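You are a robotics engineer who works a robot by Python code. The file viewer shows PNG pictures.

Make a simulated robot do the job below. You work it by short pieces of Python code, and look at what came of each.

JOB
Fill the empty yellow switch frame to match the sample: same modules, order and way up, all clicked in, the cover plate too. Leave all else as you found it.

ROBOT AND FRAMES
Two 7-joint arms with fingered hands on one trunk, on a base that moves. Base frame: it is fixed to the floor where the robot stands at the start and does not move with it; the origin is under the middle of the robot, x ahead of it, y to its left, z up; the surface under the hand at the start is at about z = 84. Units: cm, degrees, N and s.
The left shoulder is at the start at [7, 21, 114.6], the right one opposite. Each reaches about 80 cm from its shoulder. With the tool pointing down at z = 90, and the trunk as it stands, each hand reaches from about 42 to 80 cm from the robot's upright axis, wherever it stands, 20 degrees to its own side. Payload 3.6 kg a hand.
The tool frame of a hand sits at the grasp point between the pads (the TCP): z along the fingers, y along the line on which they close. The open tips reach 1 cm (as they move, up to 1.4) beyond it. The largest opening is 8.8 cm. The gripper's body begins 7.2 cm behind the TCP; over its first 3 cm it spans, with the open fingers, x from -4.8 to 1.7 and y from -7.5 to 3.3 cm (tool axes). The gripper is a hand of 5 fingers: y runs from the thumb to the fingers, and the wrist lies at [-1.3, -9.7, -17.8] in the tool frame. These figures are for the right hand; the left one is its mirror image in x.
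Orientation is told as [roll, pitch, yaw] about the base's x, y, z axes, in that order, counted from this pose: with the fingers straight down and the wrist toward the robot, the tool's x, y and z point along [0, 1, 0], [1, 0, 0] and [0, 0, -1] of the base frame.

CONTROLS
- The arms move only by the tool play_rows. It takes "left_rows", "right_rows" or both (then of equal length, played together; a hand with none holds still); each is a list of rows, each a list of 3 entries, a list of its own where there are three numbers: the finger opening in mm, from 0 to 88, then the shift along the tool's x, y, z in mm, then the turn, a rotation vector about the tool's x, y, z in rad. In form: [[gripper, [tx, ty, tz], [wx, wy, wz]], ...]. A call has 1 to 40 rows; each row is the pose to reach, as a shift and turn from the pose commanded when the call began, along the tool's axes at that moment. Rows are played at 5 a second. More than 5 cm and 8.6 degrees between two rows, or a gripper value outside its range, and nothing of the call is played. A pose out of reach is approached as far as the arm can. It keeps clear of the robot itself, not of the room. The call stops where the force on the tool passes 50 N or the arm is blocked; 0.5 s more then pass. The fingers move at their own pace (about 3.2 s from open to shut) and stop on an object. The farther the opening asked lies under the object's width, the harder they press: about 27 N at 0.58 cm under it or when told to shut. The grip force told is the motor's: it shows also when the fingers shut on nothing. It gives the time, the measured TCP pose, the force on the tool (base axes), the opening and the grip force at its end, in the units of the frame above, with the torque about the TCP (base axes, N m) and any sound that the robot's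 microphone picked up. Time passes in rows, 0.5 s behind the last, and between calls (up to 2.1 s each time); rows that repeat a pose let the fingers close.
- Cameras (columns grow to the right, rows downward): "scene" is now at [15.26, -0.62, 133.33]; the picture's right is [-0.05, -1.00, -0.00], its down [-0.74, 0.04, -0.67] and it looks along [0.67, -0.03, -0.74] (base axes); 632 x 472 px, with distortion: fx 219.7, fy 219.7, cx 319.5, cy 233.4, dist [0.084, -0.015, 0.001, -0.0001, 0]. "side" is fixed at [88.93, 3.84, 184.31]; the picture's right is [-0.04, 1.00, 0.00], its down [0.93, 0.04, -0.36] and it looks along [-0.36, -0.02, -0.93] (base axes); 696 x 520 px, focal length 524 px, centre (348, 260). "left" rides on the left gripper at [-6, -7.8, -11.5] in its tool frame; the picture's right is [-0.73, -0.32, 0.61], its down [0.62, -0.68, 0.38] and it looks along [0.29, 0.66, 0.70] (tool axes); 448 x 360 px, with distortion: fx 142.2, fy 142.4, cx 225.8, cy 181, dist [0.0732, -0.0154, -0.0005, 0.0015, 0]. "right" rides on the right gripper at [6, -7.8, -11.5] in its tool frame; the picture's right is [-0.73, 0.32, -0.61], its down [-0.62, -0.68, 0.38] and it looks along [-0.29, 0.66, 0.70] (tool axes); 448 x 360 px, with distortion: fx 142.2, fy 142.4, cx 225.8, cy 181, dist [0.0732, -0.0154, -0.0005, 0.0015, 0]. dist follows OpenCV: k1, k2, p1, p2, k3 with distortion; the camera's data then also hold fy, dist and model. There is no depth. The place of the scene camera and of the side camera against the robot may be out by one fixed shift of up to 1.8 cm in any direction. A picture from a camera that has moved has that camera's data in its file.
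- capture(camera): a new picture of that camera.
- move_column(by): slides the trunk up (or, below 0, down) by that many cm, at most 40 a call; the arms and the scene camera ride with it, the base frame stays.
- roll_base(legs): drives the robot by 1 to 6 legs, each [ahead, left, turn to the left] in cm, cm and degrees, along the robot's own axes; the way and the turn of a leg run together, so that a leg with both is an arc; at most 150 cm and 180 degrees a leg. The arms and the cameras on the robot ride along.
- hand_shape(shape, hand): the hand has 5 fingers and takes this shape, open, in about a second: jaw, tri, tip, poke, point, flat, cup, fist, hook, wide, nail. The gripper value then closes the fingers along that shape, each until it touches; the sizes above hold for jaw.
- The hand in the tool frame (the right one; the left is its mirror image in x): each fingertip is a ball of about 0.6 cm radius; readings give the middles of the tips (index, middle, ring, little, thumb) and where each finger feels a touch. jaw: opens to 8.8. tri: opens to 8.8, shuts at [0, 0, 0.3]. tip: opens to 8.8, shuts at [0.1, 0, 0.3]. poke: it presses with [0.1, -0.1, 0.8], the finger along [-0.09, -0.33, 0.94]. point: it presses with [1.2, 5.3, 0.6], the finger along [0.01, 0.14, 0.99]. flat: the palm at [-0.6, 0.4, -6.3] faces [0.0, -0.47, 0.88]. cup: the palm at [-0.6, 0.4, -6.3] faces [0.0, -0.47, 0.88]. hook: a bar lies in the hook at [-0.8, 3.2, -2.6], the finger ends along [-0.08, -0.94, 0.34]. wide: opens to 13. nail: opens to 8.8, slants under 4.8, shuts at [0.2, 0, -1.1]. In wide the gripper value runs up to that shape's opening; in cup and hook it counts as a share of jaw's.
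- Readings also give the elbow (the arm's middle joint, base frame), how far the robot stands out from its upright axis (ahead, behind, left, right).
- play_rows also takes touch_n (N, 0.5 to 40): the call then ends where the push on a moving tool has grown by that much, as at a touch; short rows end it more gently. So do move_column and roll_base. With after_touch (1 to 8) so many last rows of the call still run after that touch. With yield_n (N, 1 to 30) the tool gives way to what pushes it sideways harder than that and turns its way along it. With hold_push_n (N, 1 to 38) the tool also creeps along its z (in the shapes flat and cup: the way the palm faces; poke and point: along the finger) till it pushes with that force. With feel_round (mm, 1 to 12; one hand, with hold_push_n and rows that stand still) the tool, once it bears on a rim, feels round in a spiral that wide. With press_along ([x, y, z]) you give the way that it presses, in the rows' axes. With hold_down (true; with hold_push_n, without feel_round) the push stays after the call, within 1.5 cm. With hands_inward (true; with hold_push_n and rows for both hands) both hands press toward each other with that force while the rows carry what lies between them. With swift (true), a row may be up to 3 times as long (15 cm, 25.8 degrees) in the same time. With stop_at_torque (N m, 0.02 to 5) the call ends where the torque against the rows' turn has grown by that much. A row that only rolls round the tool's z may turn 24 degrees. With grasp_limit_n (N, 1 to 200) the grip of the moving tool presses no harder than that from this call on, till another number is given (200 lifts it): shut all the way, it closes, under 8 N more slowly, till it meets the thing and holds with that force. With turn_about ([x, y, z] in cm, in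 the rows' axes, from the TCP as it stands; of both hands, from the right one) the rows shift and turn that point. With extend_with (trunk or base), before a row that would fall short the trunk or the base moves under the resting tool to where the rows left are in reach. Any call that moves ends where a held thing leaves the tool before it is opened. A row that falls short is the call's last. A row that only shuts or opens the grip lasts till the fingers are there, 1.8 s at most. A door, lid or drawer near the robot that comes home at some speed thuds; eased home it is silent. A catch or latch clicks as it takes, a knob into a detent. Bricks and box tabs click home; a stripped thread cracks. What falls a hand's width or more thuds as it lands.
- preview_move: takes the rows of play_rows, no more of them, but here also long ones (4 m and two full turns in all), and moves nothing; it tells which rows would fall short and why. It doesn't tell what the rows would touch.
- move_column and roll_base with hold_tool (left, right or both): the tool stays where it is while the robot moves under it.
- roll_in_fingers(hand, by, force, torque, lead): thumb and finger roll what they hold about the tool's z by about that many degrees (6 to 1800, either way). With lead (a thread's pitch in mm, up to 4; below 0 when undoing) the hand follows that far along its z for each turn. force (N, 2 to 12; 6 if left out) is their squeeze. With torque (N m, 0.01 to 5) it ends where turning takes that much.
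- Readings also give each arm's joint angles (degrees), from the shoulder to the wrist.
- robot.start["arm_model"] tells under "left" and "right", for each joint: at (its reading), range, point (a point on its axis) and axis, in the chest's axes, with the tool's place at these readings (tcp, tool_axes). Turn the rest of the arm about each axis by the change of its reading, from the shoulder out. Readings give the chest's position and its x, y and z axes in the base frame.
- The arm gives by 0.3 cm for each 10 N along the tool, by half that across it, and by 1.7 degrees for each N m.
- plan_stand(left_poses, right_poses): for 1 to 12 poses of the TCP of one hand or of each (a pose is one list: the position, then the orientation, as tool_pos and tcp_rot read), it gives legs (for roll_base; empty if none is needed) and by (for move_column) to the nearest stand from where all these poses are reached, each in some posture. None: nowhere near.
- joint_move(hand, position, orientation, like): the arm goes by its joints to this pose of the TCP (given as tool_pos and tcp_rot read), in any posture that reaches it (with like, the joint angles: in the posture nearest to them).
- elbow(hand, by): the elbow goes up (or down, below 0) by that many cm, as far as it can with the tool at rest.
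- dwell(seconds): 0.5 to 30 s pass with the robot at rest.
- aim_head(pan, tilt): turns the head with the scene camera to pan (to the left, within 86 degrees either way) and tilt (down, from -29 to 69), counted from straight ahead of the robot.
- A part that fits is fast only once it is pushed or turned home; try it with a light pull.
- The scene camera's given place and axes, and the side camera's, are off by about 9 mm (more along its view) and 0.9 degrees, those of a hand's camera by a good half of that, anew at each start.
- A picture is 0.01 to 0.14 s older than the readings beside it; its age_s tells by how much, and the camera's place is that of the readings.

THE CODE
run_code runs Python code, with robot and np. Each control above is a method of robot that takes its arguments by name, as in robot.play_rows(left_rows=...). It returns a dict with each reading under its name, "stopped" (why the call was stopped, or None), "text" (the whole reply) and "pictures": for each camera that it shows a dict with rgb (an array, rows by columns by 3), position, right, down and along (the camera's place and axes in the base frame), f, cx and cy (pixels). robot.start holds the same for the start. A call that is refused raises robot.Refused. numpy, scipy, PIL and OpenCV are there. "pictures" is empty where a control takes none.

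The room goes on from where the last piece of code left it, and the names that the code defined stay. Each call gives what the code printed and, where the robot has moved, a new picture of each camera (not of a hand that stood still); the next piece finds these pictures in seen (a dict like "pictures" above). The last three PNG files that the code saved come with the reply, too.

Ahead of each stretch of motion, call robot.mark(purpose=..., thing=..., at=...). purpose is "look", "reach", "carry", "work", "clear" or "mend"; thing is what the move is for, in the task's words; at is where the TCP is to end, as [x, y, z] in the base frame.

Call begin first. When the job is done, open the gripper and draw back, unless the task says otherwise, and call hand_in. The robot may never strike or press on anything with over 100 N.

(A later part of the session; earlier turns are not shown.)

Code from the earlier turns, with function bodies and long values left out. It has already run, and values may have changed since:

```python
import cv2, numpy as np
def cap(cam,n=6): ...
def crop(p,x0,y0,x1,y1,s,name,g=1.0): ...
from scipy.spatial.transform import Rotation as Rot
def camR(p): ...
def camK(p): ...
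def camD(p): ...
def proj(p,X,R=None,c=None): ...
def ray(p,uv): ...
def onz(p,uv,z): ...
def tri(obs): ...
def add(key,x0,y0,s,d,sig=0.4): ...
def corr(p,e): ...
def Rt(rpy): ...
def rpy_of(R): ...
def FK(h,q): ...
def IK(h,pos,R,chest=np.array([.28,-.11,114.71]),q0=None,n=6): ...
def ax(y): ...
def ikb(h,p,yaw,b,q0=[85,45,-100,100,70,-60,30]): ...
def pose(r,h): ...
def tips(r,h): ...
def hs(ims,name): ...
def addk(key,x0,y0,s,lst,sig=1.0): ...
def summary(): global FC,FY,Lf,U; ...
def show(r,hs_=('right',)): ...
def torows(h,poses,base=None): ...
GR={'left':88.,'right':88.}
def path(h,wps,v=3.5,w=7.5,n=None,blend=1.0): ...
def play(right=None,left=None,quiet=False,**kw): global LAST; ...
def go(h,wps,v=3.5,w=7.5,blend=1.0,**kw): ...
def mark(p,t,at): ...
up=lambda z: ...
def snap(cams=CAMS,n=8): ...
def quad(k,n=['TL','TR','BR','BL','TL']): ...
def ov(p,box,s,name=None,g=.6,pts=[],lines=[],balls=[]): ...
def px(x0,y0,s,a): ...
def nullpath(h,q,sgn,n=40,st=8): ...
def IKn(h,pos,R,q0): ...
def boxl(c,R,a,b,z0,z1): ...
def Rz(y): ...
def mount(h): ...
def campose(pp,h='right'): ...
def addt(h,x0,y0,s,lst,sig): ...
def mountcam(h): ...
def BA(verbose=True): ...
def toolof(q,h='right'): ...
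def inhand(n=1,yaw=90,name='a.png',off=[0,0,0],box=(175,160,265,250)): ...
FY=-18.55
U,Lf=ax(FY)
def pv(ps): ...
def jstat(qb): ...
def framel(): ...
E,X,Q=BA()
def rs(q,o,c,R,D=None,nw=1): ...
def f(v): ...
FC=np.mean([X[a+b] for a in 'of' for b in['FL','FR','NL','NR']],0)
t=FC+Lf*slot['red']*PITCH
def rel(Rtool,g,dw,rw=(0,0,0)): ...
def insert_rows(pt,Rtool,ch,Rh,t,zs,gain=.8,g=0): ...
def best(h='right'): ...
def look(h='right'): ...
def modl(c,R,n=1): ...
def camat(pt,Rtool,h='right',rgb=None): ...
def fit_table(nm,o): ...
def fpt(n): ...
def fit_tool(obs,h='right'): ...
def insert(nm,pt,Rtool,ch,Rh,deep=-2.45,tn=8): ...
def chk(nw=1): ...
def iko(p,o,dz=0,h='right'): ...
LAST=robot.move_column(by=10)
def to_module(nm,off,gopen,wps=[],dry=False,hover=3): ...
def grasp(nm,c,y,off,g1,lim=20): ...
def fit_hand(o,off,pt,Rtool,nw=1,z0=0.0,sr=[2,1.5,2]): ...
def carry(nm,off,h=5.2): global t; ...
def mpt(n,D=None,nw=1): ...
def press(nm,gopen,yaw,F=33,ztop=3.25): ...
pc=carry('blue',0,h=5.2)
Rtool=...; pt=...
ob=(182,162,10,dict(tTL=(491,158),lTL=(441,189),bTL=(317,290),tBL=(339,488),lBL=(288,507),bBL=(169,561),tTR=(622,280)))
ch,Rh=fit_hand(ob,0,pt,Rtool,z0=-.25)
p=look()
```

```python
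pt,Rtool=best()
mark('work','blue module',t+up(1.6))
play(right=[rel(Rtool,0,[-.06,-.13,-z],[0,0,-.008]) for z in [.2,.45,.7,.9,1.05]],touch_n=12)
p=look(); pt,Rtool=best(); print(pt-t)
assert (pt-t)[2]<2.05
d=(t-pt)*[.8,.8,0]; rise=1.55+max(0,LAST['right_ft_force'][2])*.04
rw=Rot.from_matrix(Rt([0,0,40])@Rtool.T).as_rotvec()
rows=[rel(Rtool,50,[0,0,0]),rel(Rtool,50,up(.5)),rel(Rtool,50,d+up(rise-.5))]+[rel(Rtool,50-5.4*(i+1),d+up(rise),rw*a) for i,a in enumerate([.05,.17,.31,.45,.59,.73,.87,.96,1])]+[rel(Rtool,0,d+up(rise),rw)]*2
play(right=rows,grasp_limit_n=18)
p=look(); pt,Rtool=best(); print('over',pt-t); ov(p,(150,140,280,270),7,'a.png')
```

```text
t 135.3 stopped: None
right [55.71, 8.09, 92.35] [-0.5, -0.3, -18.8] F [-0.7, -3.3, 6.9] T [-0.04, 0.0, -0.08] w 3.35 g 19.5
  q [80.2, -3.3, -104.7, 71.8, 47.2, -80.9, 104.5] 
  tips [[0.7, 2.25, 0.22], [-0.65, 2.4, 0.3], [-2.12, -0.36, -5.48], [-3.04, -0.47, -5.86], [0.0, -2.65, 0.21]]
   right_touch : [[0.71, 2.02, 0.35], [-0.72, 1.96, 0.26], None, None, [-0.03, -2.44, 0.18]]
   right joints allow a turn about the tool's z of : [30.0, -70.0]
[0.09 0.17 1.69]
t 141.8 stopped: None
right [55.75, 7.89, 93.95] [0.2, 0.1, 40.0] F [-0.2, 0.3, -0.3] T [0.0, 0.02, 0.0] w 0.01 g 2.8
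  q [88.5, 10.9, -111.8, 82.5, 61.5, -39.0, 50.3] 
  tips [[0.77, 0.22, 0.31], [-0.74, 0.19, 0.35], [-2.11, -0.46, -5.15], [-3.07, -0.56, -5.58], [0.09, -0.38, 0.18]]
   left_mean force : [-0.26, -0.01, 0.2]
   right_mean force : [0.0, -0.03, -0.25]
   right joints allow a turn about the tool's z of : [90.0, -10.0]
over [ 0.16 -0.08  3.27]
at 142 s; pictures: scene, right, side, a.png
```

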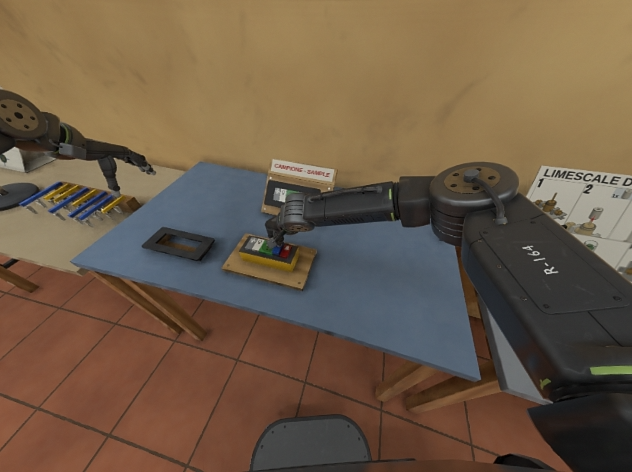

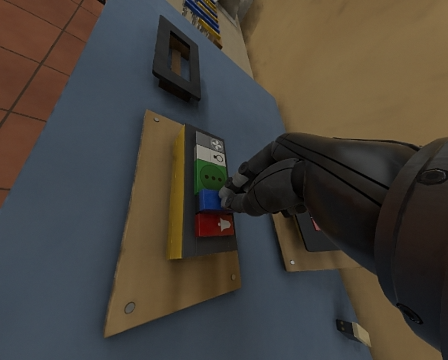

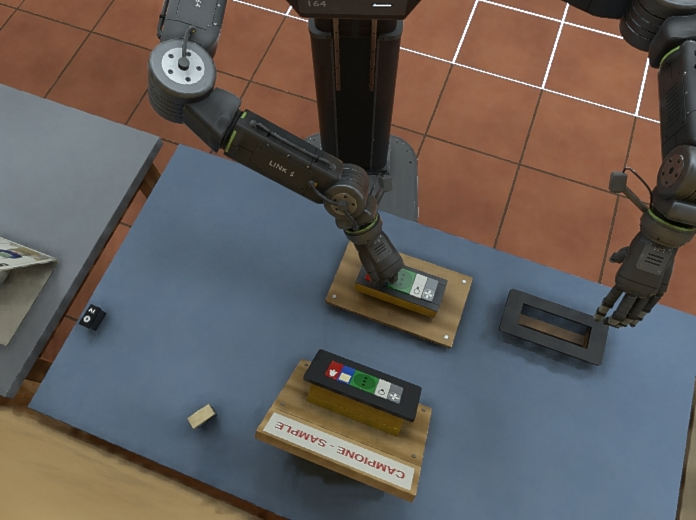

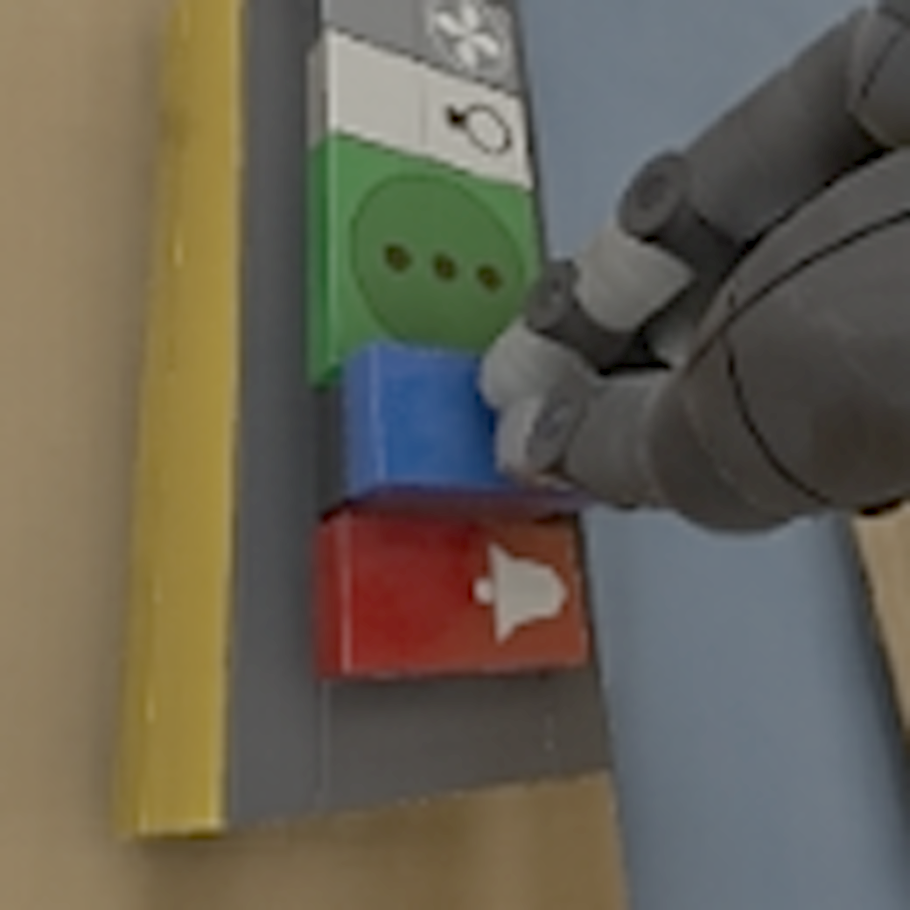

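```python
mark('work','blue module',t+up(1.75))
play(right=[rel(Rtool,0,[-.25,.05,-z]) for z in np.linspace(.2,3.4,17)],touch_n=33)
p=look(); print('tool-t',best()[0]-t); ov(p,(160,110,270,270),7,'a.png'); ov(p,(130,0,230,120),9,'b.png',g=.5); PB=p; PBpose=best()
```

```text
t 145.7 stopped: stopped in row 17 (right hand): the force on the tool changed by as much as was asked; the commanded pose now lies on the row's line, as far along as the tool got
right [55.83, 8.01, 92.37] [0.4, -0.5, 39.9] F [-0.2, -2.5, 4.1] T [0.04, 0.02, 0.02] w 0.07 g 2.7
  q [86.6, 10.4, -112.4, 81.1, 59.0, -37.6, 51.6] 
  tips [[0.85, -0.24, 0.22], [-0.93, -0.19, 0.19], [-2.11, -0.46, -5.15], [-3.01, -0.5, -5.55], [-0.08, -0.2, -0.14]]
   right_touch : [[0.6, -0.03, 0.48], None, None, None, None]
   right joints allow a turn about the tool's z of : [90.0, -10.0]
   heard : snap
   stopped in row 17 (right hand) : the force on the tool changed by as much as was asked; the commanded pose now lies on the row's line, as far along as the tool got
tool-t [0.18 0.   1.74]
at 146 s; pictures: scene, right, side, a.png, b.png
```

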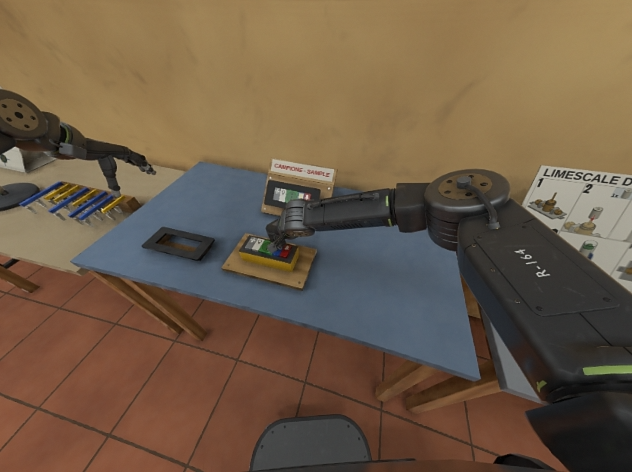

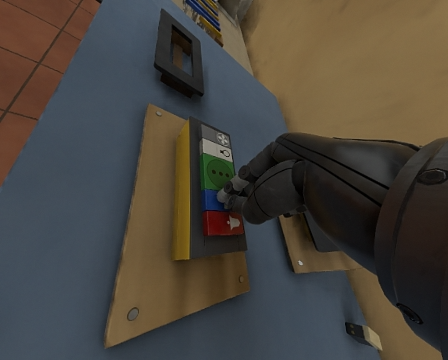

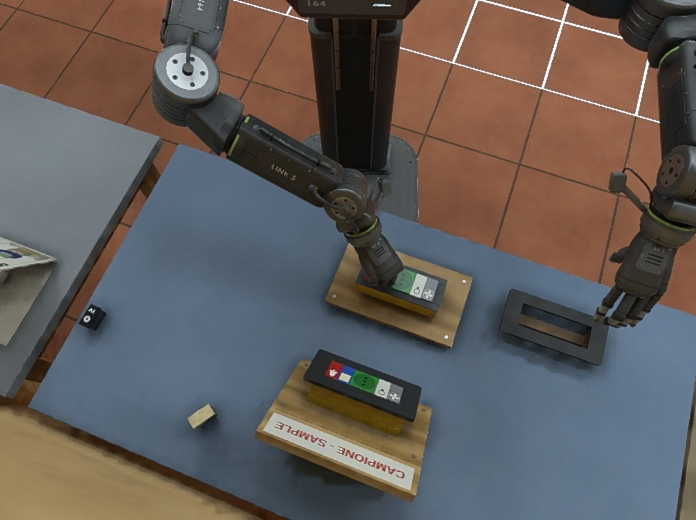

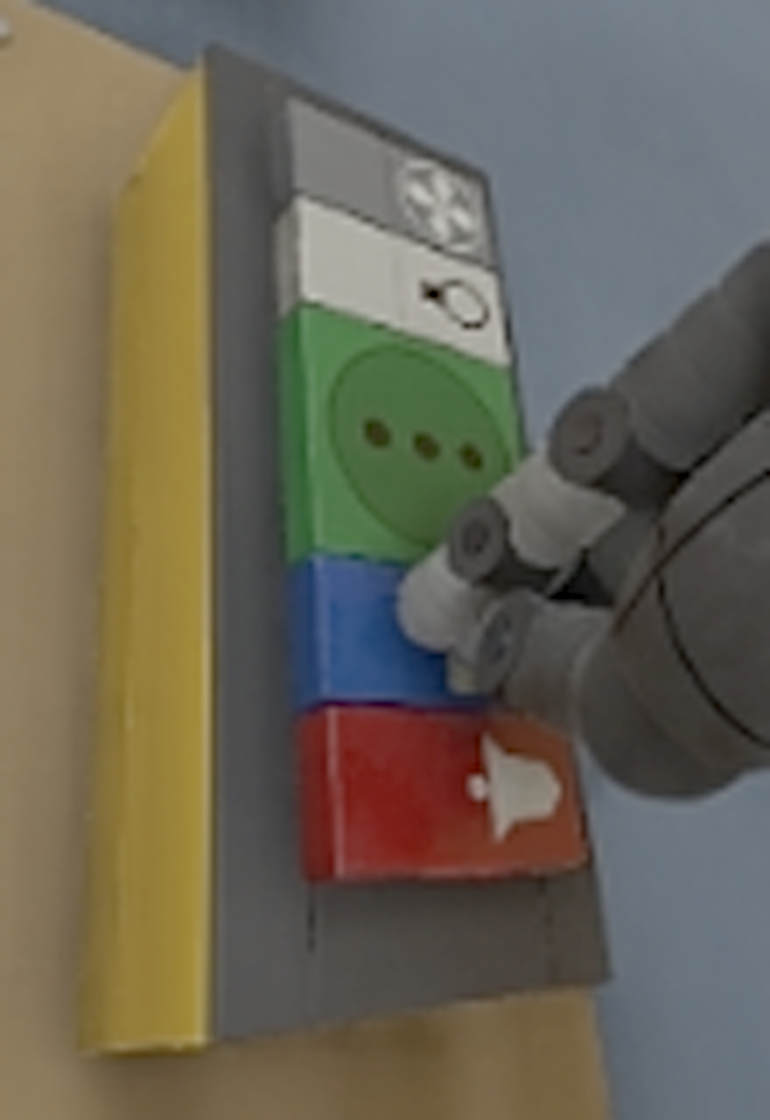

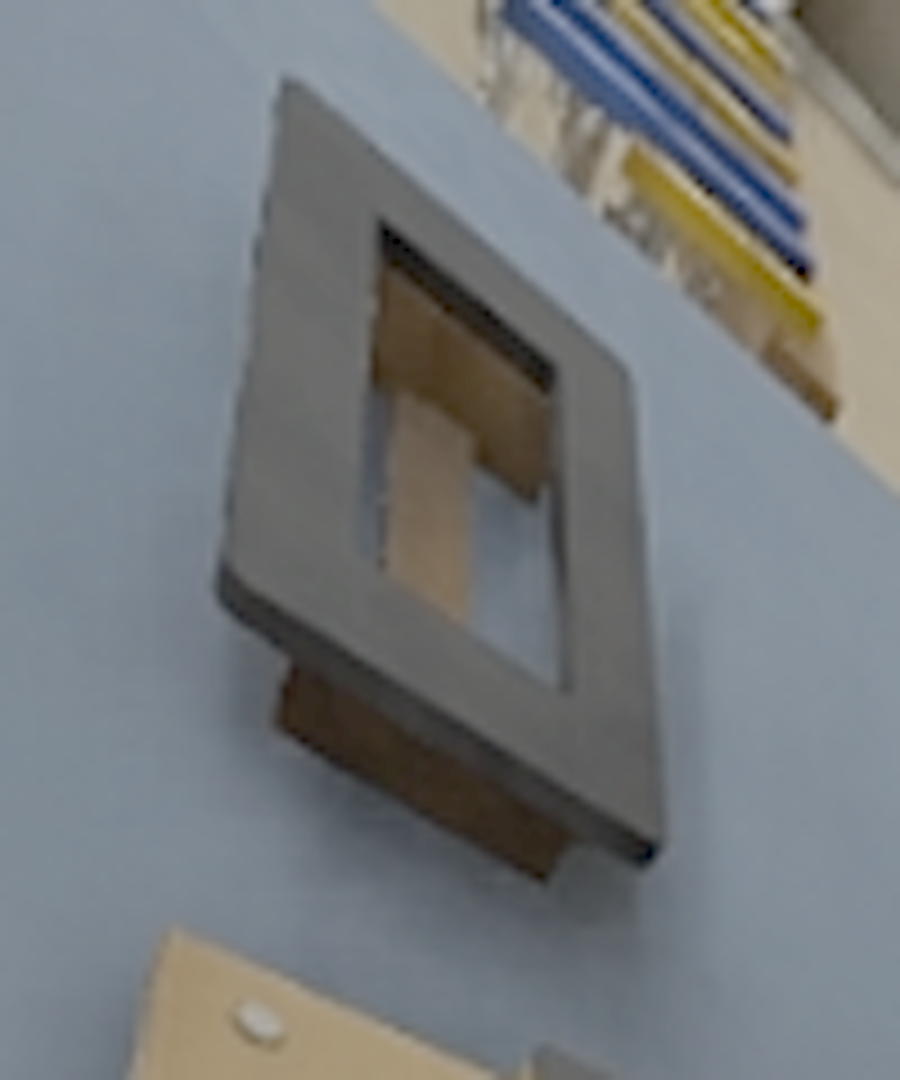

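```python
WC=np.mean([X['w'+a] for a in['FL','FR','NL','NR']],0); print(WC)
PL=look('left'); RL=LAST
def coverl(c,R,W=8.9,L=18.9,T=.7): return boxl(c,R,W,L,0,-T)+boxl(c,R,4.42,13.22,0,-T)[:1]
for a in [(250,857),(400,742),(520,787),(640,892),(600,1012),(300,1172)]:
    print((onz(Q['left1'],px(220,30,5,a),WC[2])[0]-WC)@Rz(FY))
for a in [(900,355),(1300,490),(1120,338),(1080,512)]:
    print('side',(onz(Q['side0'],px(280,220,4,a),WC[2])[0]-WC)@Rz(FY))
ptb,Rtb=fit_tool([(130,0,9,dict(sNL=(261,1023),wNL=(381,217),wFL=(555,366),wFR=(572,692))),(160,110,7,dict(fNL=(211,40),fFR=(612,978),gc=(426,446)))])
ov(camat(ptb,Rtb,rgb=PB['rgb']),(130,0,230,120),9,'a.png',g=.5,lines=coverl(WC,Rz(FY)))
ov(Q['left1'],(220,165,370,295),7,'b.png',lines=coverl(WC,Rz(FY)))
ov(camat(*best('left'),'left',rgb=PL['rgb']),(220,90,448,295),5,'c.png',lines=coverl(WC,Rz(FY))+framel()[:1],pts=[X['sFL'],X['sNL']])
```

```text
[63.36 40.34 87.19]
[ 4.21 -1.9   0.  ]
[ 4.55 -8.15  0.  ]
[ 1.24 -9.58  0.  ]
[-2.57 -9.61  0.  ]
[-4.44 -6.92  0.  ]
[-4.54  2.06  0.  ]
side [ 0.07 -9.63  0.  ]
side [-0.16  9.49  0.  ]
side [-4.47  0.02  0.  ]
side [4.48 0.15 0.  ]
tool corr [ 0.04 -0.06  0.02  0.08 -0.01  0.12] res [-0.37 -0.07 -0.09 -0.13  0.2  -0.44 -0.05  0.51  0.31  0.44  0.2  -0.12 -0.12 -0.08]
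at 146 s; pictures: a.png, b.png, c.png
```

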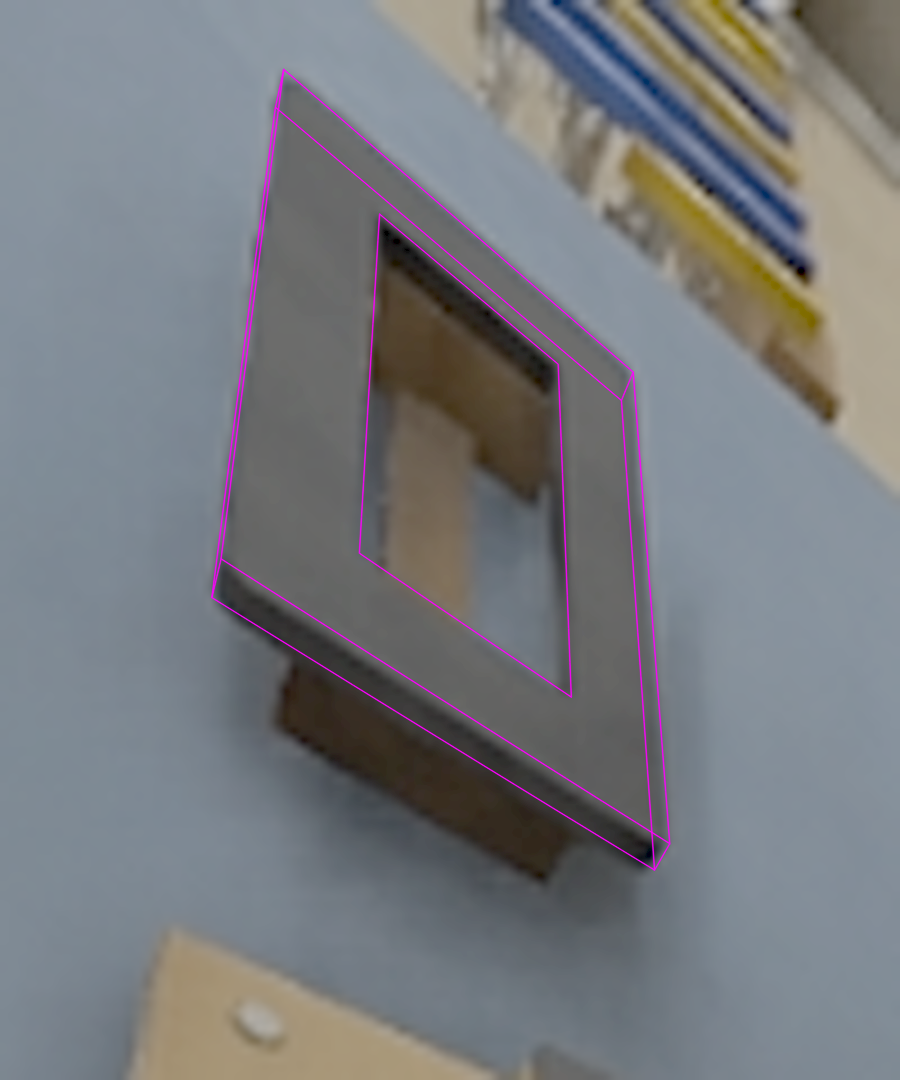

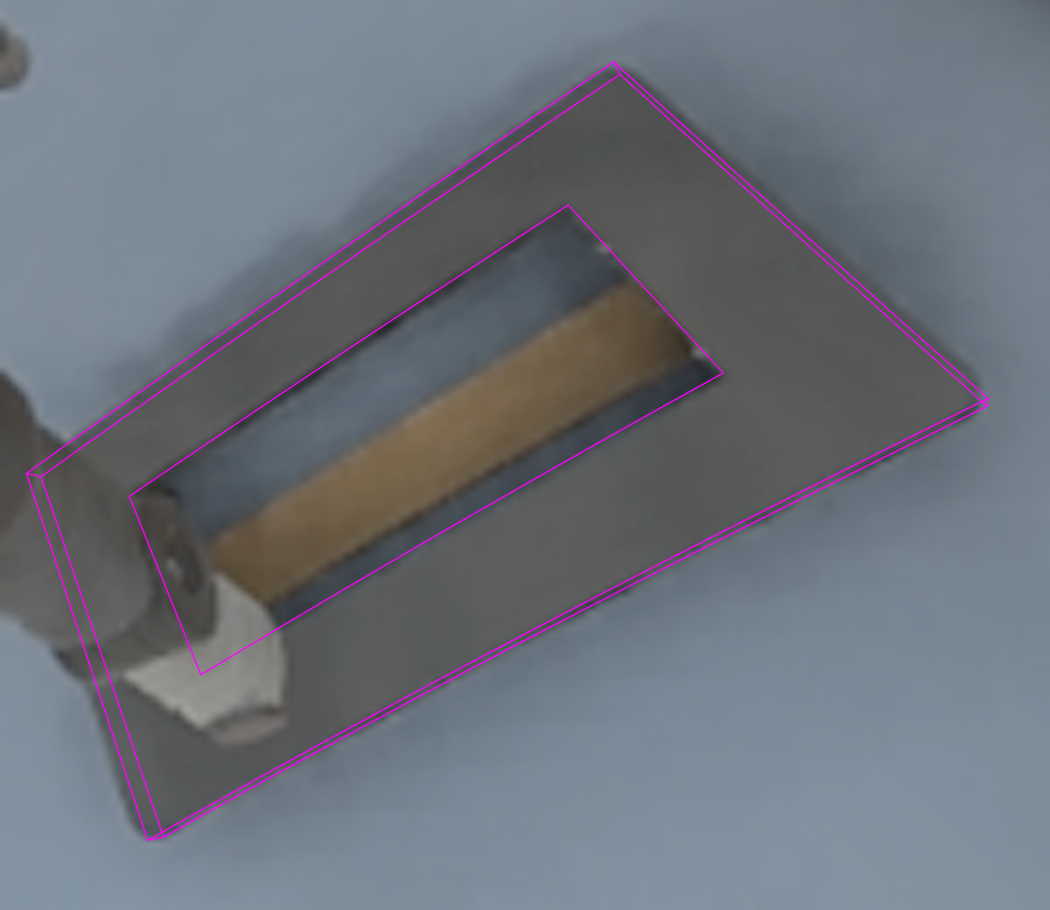

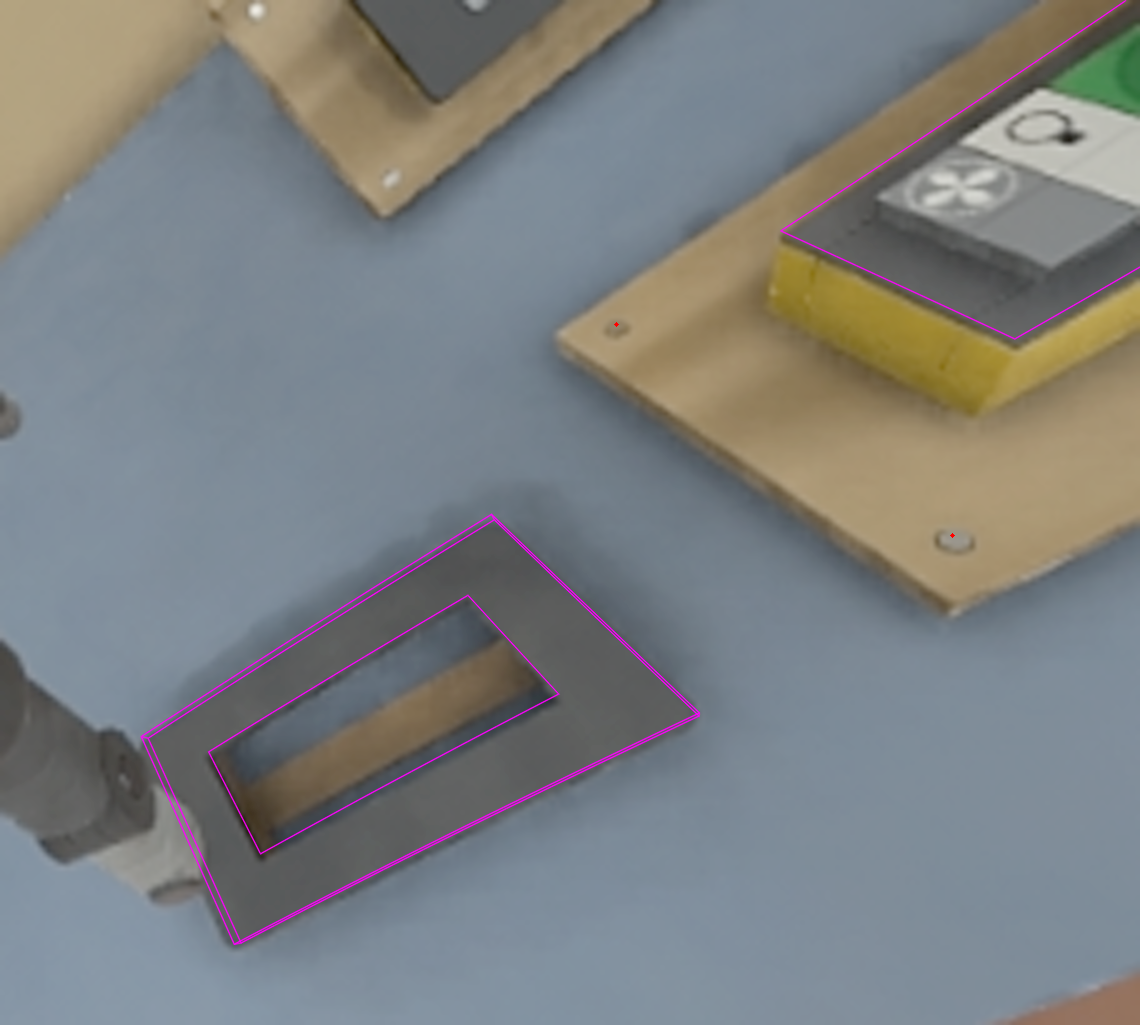

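```python
mark('reach','cover plate',WC)
LAST=robot.hand_shape(shape='wide',hand='left'); show(LAST,('left',)); GR['left']=130.
look('right'); look('left')
p0,_=best()
RP=FC-Lf*19+up(7)
pr=path('right',[(p0+up(3),[0,0,40],0),(RP,[0,0,55],0)],n=10)
pl=path('left',[(WC+up(3),[0,0,FY],106)],n=10)
play(right=torows('right',pr,best()),left=torows('left',pl,best('left')))
pR=look('right'); pL=look('left'); ptl,Rl=best('left'); print((ptl-WC)@Rz(FY))
coverl.__defaults__=(8.95,19.1,.7)
q=camat(ptl,Rl,'left',rgb=pL['rgb'])
ov(q,(180,90,420,300),5,'a.png'); ov(q,(180,90,420,300),5,'b.png',lines=coverl(WC,Rz(FY)),balls=np.array(LAST['left_fingertips'])@Rl.T+ptl)
```

```text
t 146.6 stopped: None
left [63.07, 40.31, 110.1] [-0.3, -0.1, -18.1] F [-0.1, -0.2, -0.1] T [0.02, -0.03, 0.04] w 12.71 g 0.0
  q [95.3, 60.0, -92.3, 68.9, 98.5, -56.5, -11.1] 
  tips [[-0.55, 6.93, -0.98], [0.87, 6.85, -0.93], [2.23, 6.73, -1.19], [3.72, 6.11, -2.7], [0.0, -7.05, -1.19]]
   right_touch : [[0.7, 0.14, 0.62], None, None, None, None]
t 149.4 stopped: None
right [50.66, -6.73, 97.47] [0.1, -0.2, 55.0] F [0.1, 0.0, 0.1] T [-0.02, 0.01, 0.01] w 0.0 g 0.2
  q [98.0, 40.0, -117.9, 107.2, 75.9, -30.3, 20.3] 
  tips [[0.71, 0.19, 0.26], [-0.81, 0.4, 0.37], [-2.15, -0.72, -4.53], [-3.17, -0.69, -5.14], [-0.27, -0.75, 0.26]]
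left [63.54, 40.39, 90.08] [-0.1, 0.2, -18.5] F [0.4, -0.5, -0.1] T [0.01, 0.02, 0.0] w 10.69 g 0.1
  q [71.4, 52.3, -91.6, 56.0, 105.1, -35.1, -24.6] 
  tips [[-0.51, 5.91, -0.31], [0.95, 5.89, -0.12], [2.3, 5.9, -0.5], [3.55, 5.68, -2.27], [0.0, -5.95, -0.27]]
   left joints allow a turn about the tool's z of : [20.0, 0.0]
   right joints allow a turn about the tool's z of : [150.0, 0.0]
[0.17 0.1  2.88]
at 149 s; pictures: scene, right, left, side, a.png, b.png
```

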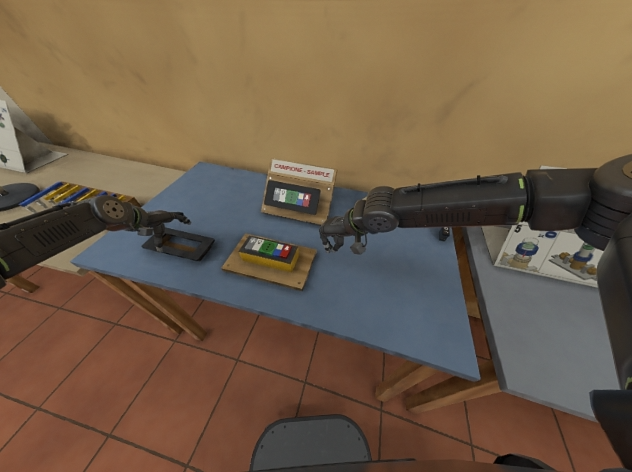

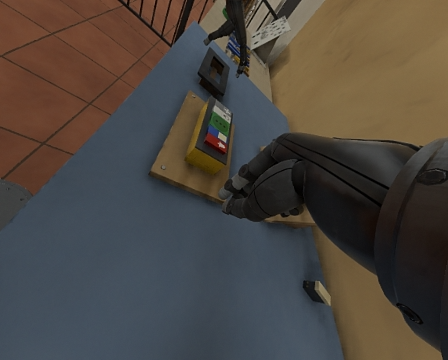

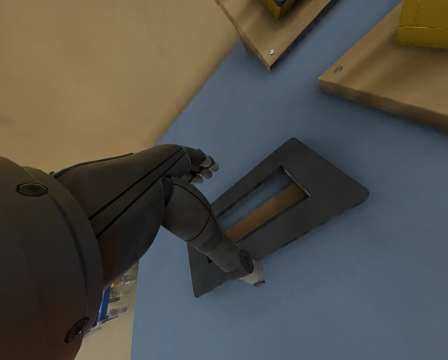

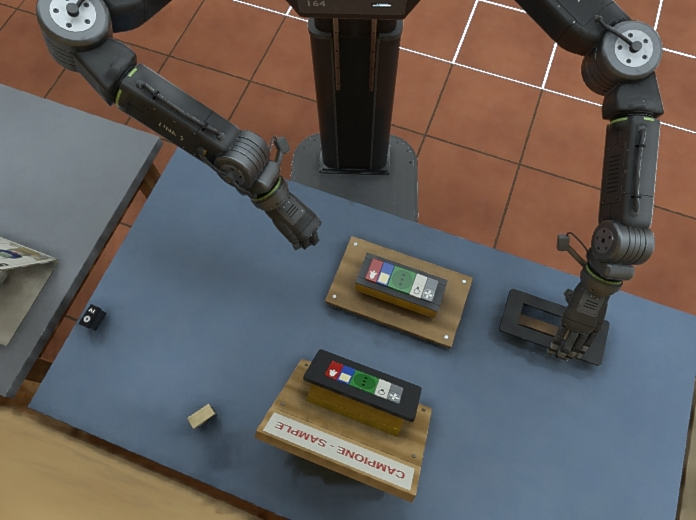

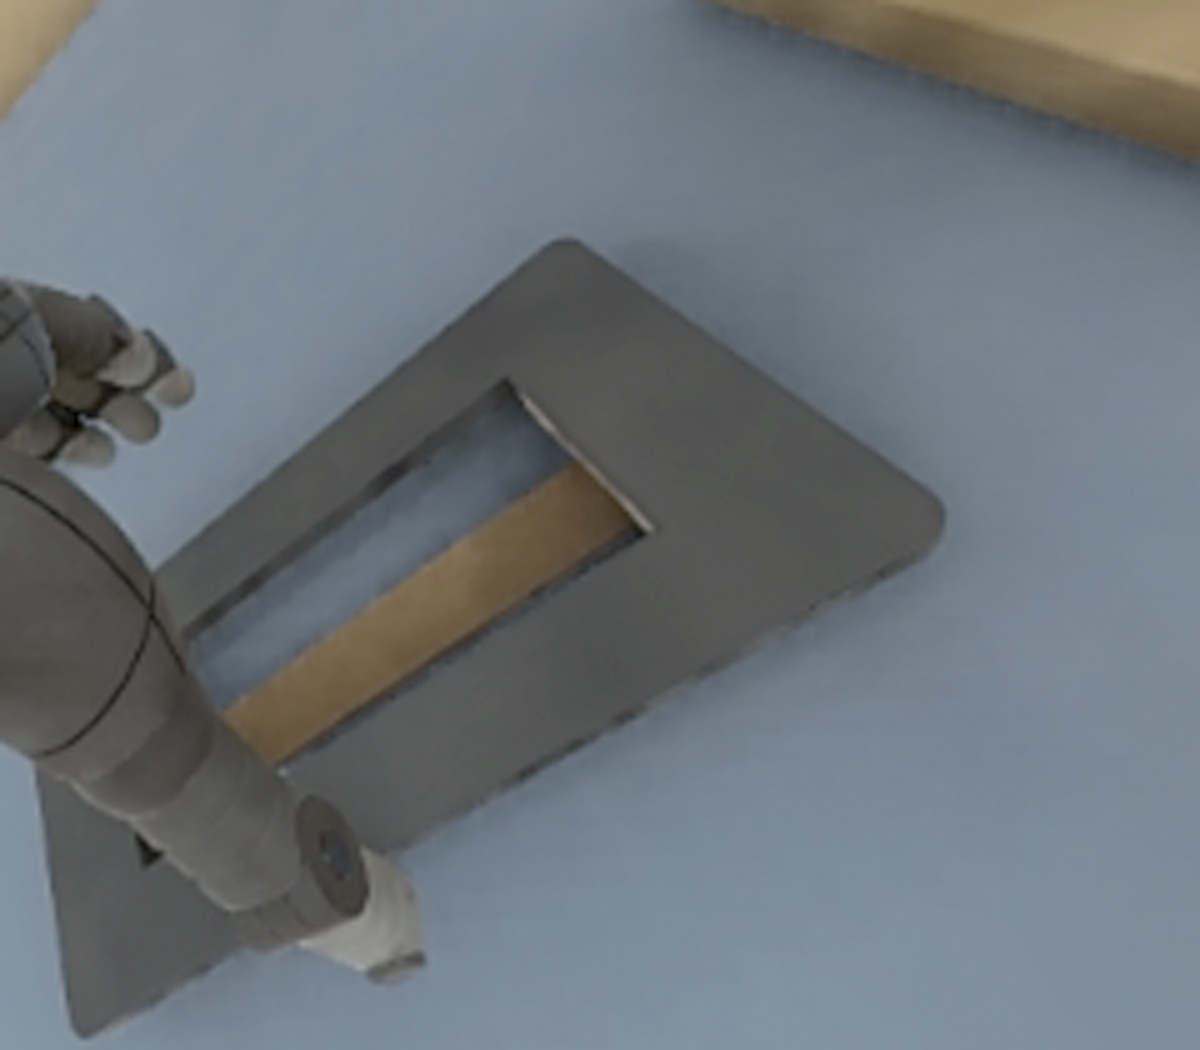

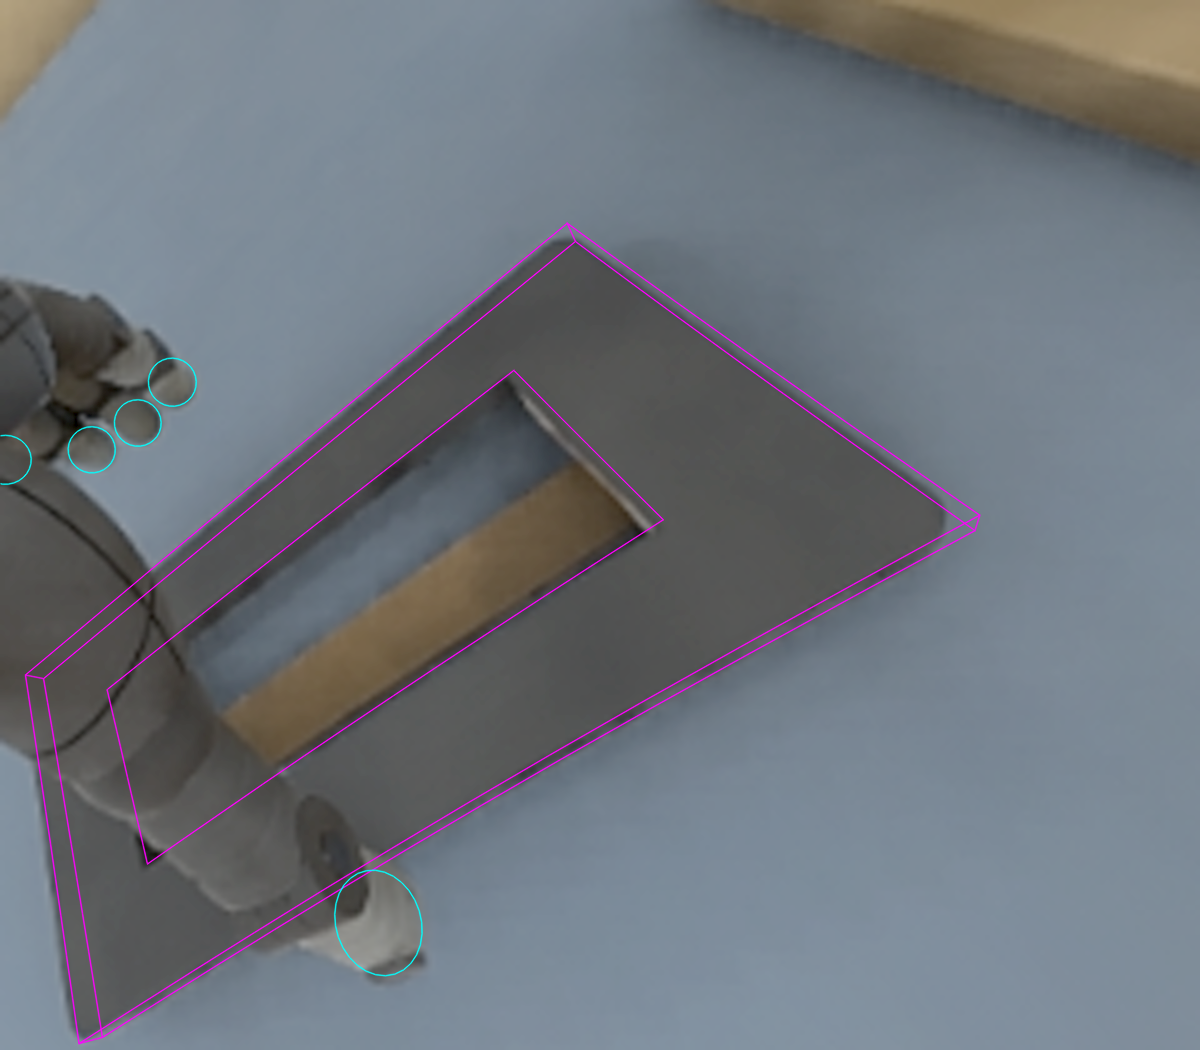

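```python
ptl,Rl=fit_tool([(180,90,5,dict(wFR=(508,378),wNR=(655,530),wNL=(143,869))),(0,0,1,dict(sFL=(338.7,69.2),mNL=(272,52)))],'left')
tg=WC-up(.2); d=tg-ptl; print(d); rw=Rot.from_matrix(Rt([0,0,FY])@Rl.T).as_rotvec()
rows=[rel(Rl,g,d*[a,a,b],rw*a) for a,b,g in [(.5,.15,106),(.9,.45,104),(1,.75,102),(1,.93,100),(1,1,100)]]
s_=robot.preview_move(left_rows=rows+torows('left',[(WC+up(8),[0,0,FY],100),(FC+up(5),[0,0,FY],100),(FC,[0,0,FY],100)],(ptl,Rl)))['text']; print(s_[:200]); assert 'every' in s_
mark('reach','cover plate',tg)
play(left=rows)
pL=look('left'); ptl,Rl=best('left'); print((ptl-WC)@Rz(FY)); q=camat(ptl,Rl,'left',rgb=pL['rgb'])
ov(q,(170,20,400,300),4,'a.png')
```

```text
tool corr [-0.02 -0.2   0.03 -0.13 -0.08  0.  ] res [-0.16  0.27  0.14 -0.31  0.16 -0.02  0.1   0.13 -0.2  -0.36]
[-0.18  0.16 -3.11]
every row is in reach
left fingertips at the last pose, as now bent (base frame): [[62.0, 8.8, 90.9], [62.5, 10.1, 90.8], [62.9, 11.5, 91.1], [63.2, 12.8, 92.9], [51.0, 13.0, 90.8]]
t 151.2 stopped: None
left [63.28, 40.45, 86.93] [0.0, 0.2, -18.5] F [0.2, -0.1, 0.1] T [0.0, -0.01, 0.02] w 10.16 g 0.1
  q [66.9, 49.7, -89.1, 51.2, 107.5, -33.2, -29.6] 
  tips [[-0.45, 5.49, -0.21], [0.88, 5.68, 0.05], [2.36, 5.59, -0.3], [3.67, 5.42, -2.02], [0.02, -5.56, -0.21]]
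   left joints allow a turn about the tool's z of : [20.0, 0.0]
[-0.07  0.06 -0.25]
at 151 s; pictures: scene, left, side, a.png
```

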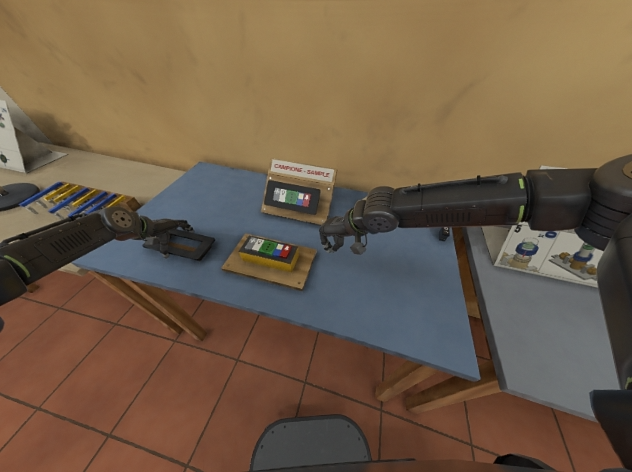

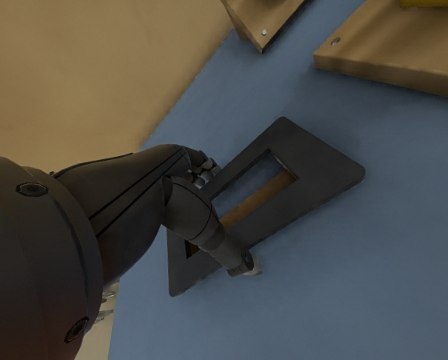

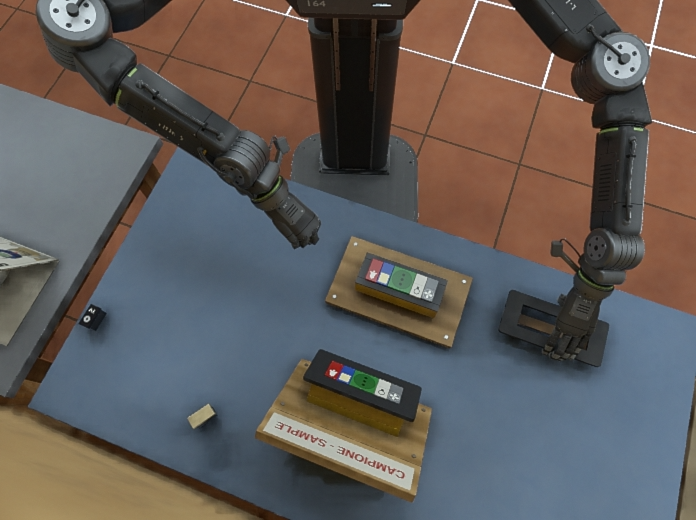

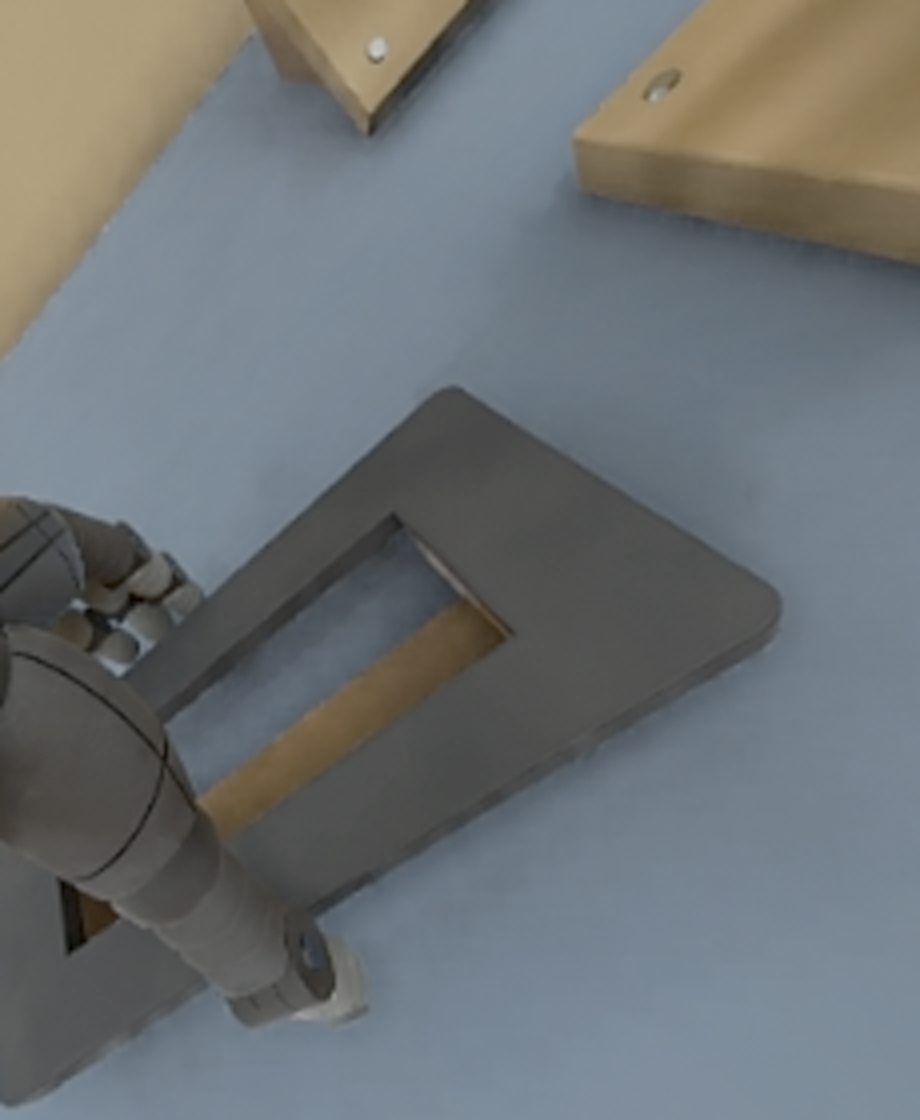

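```python
ptl,Rl=fit_tool([(170,20,4,dict(wFR=(396,511),wNR=(516,634),wNL=(68,956),sFL=(661,85),mNL=(376,48)))],'left')
print((ptl-WC)@Rz(FY))
d=(WC-up(.25)-ptl)*[.7,.7,.7]; assert np.linalg.norm(d)<.3
play(left=[rel(Rl,96,d),rel(Rl,60,d),rel(Rl,60,d),rel(Rl,60,d)],grasp_limit_n=16)
pL=look('left'); ptl,Rl=best('left'); print((ptl-WC)@Rz(FY)); q=camat(ptl,Rl,'left',rgb=pL['rgb'])
ov(q,(160,20,400,300),4,'a.png')
```

```text
tool corr [-0.21 -0.03  0.07 -0.34 -0.08  0.06] res [-0.24  0.55  0.34 -0.17  0.19  0.22 -0.52 -0.29  0.25 -0.27]
[-0.26 -0.04 -0.17]
t 152.8 stopped: None
left [63.49, 40.43, 87.03] [-0.1, -0.1, -18.5] F [0.6, 0.4, 2.2] T [-0.02, 0.09, 0.08] w 8.24 g 16.4
  q [66.7, 49.4, -88.7, 50.7, 107.7, -33.1, -30.0] 
  tips [[-0.5, 4.94, 0.21], [0.92, 4.78, 0.3], [2.3, 4.77, -0.02], [3.6, 4.14, -1.28], [0.01, -5.07, 0.15]]
   left_mean force : [0.03, -0.14, 1.44]
   left_touch : [[-0.46, 4.4, -0.17], [0.92, 4.49, 0.28], [2.29, 4.44, -0.05], None, [-0.08, -4.49, -0.18]]
   right_mean force : [0.03, 0.06, 0.04]
   left joints allow a turn about the tool's z of : [20.0, 0.0]
[ 0.17  0.09 -0.16]
at 153 s; pictures: scene, left, side, a.png
```

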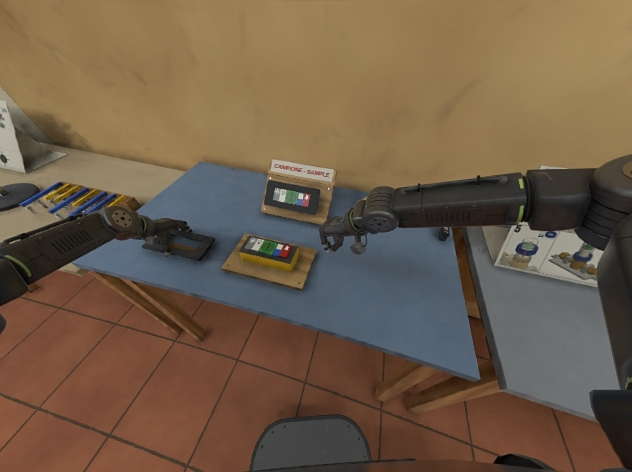

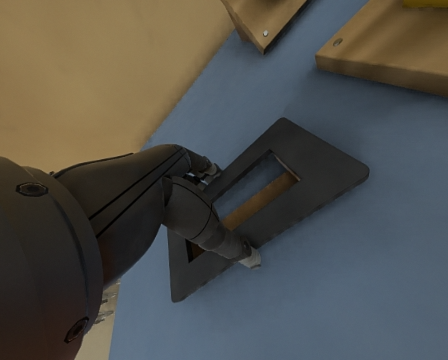

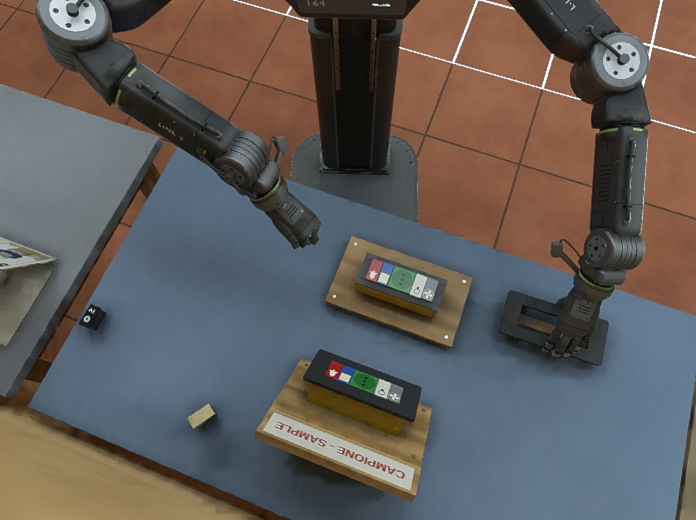

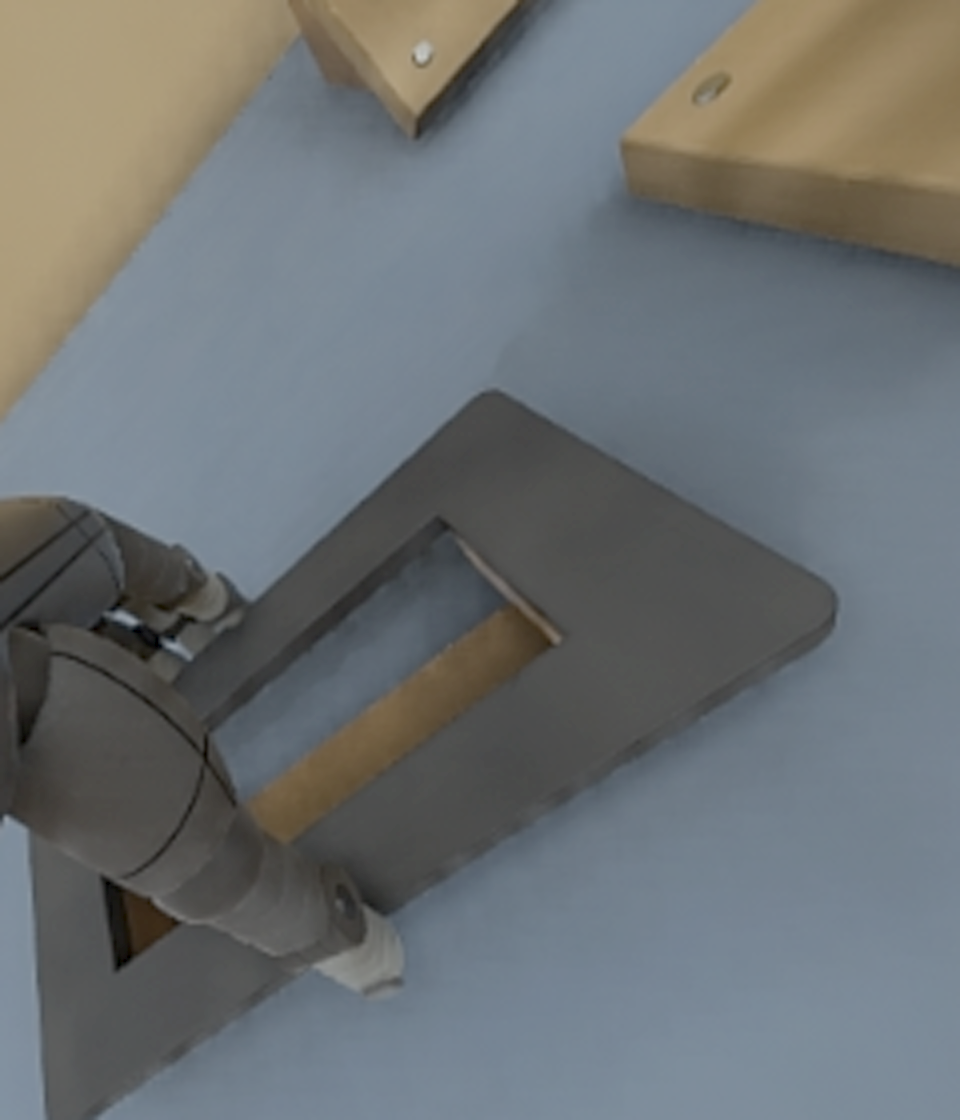

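```python
mark('carry','cover plate',FC+up(.6))
play(left=[rel(Rl,60,up(z)) for z in [.15,.4,.65,.8]])
pL=look('left'); ptl,Rl=best('left'); print((ptl-WC)@Rz(FY)); q=camat(ptl,Rl,'left',rgb=pL['rgb'])
ov(q,(160,20,400,310),4,'a.png'); ov(cap('right'),(180,20,270,110),10,'b.png',g=.5)
```

```text
t 154.5 stopped: None
left [63.37, 40.47, 87.81] [0.0, -0.2, -18.7] F [0.7, 0.2, -0.7] T [-0.02, -0.02, 0.01] w 8.25 g 16.0
  q [67.6, 50.7, -89.2, 52.8, 106.6, -33.3, -28.3] 
  tips [[-0.5, 4.89, 0.23], [0.92, 4.78, 0.3], [2.3, 4.77, -0.02], [3.6, 4.14, -1.28], [0.0, -4.91, 0.11]]
   left_touch : [[-0.5, 4.36, -0.08], [0.86, 4.36, 0.28], [2.34, 4.37, 0.0], None, [0.0, -4.55, -0.14]]
   left joints allow a turn about the tool's z of : [20.0, 0.0]
[0.01 0.15 0.57]
at 155 s; pictures: scene, left, side, a.png, b.png
```

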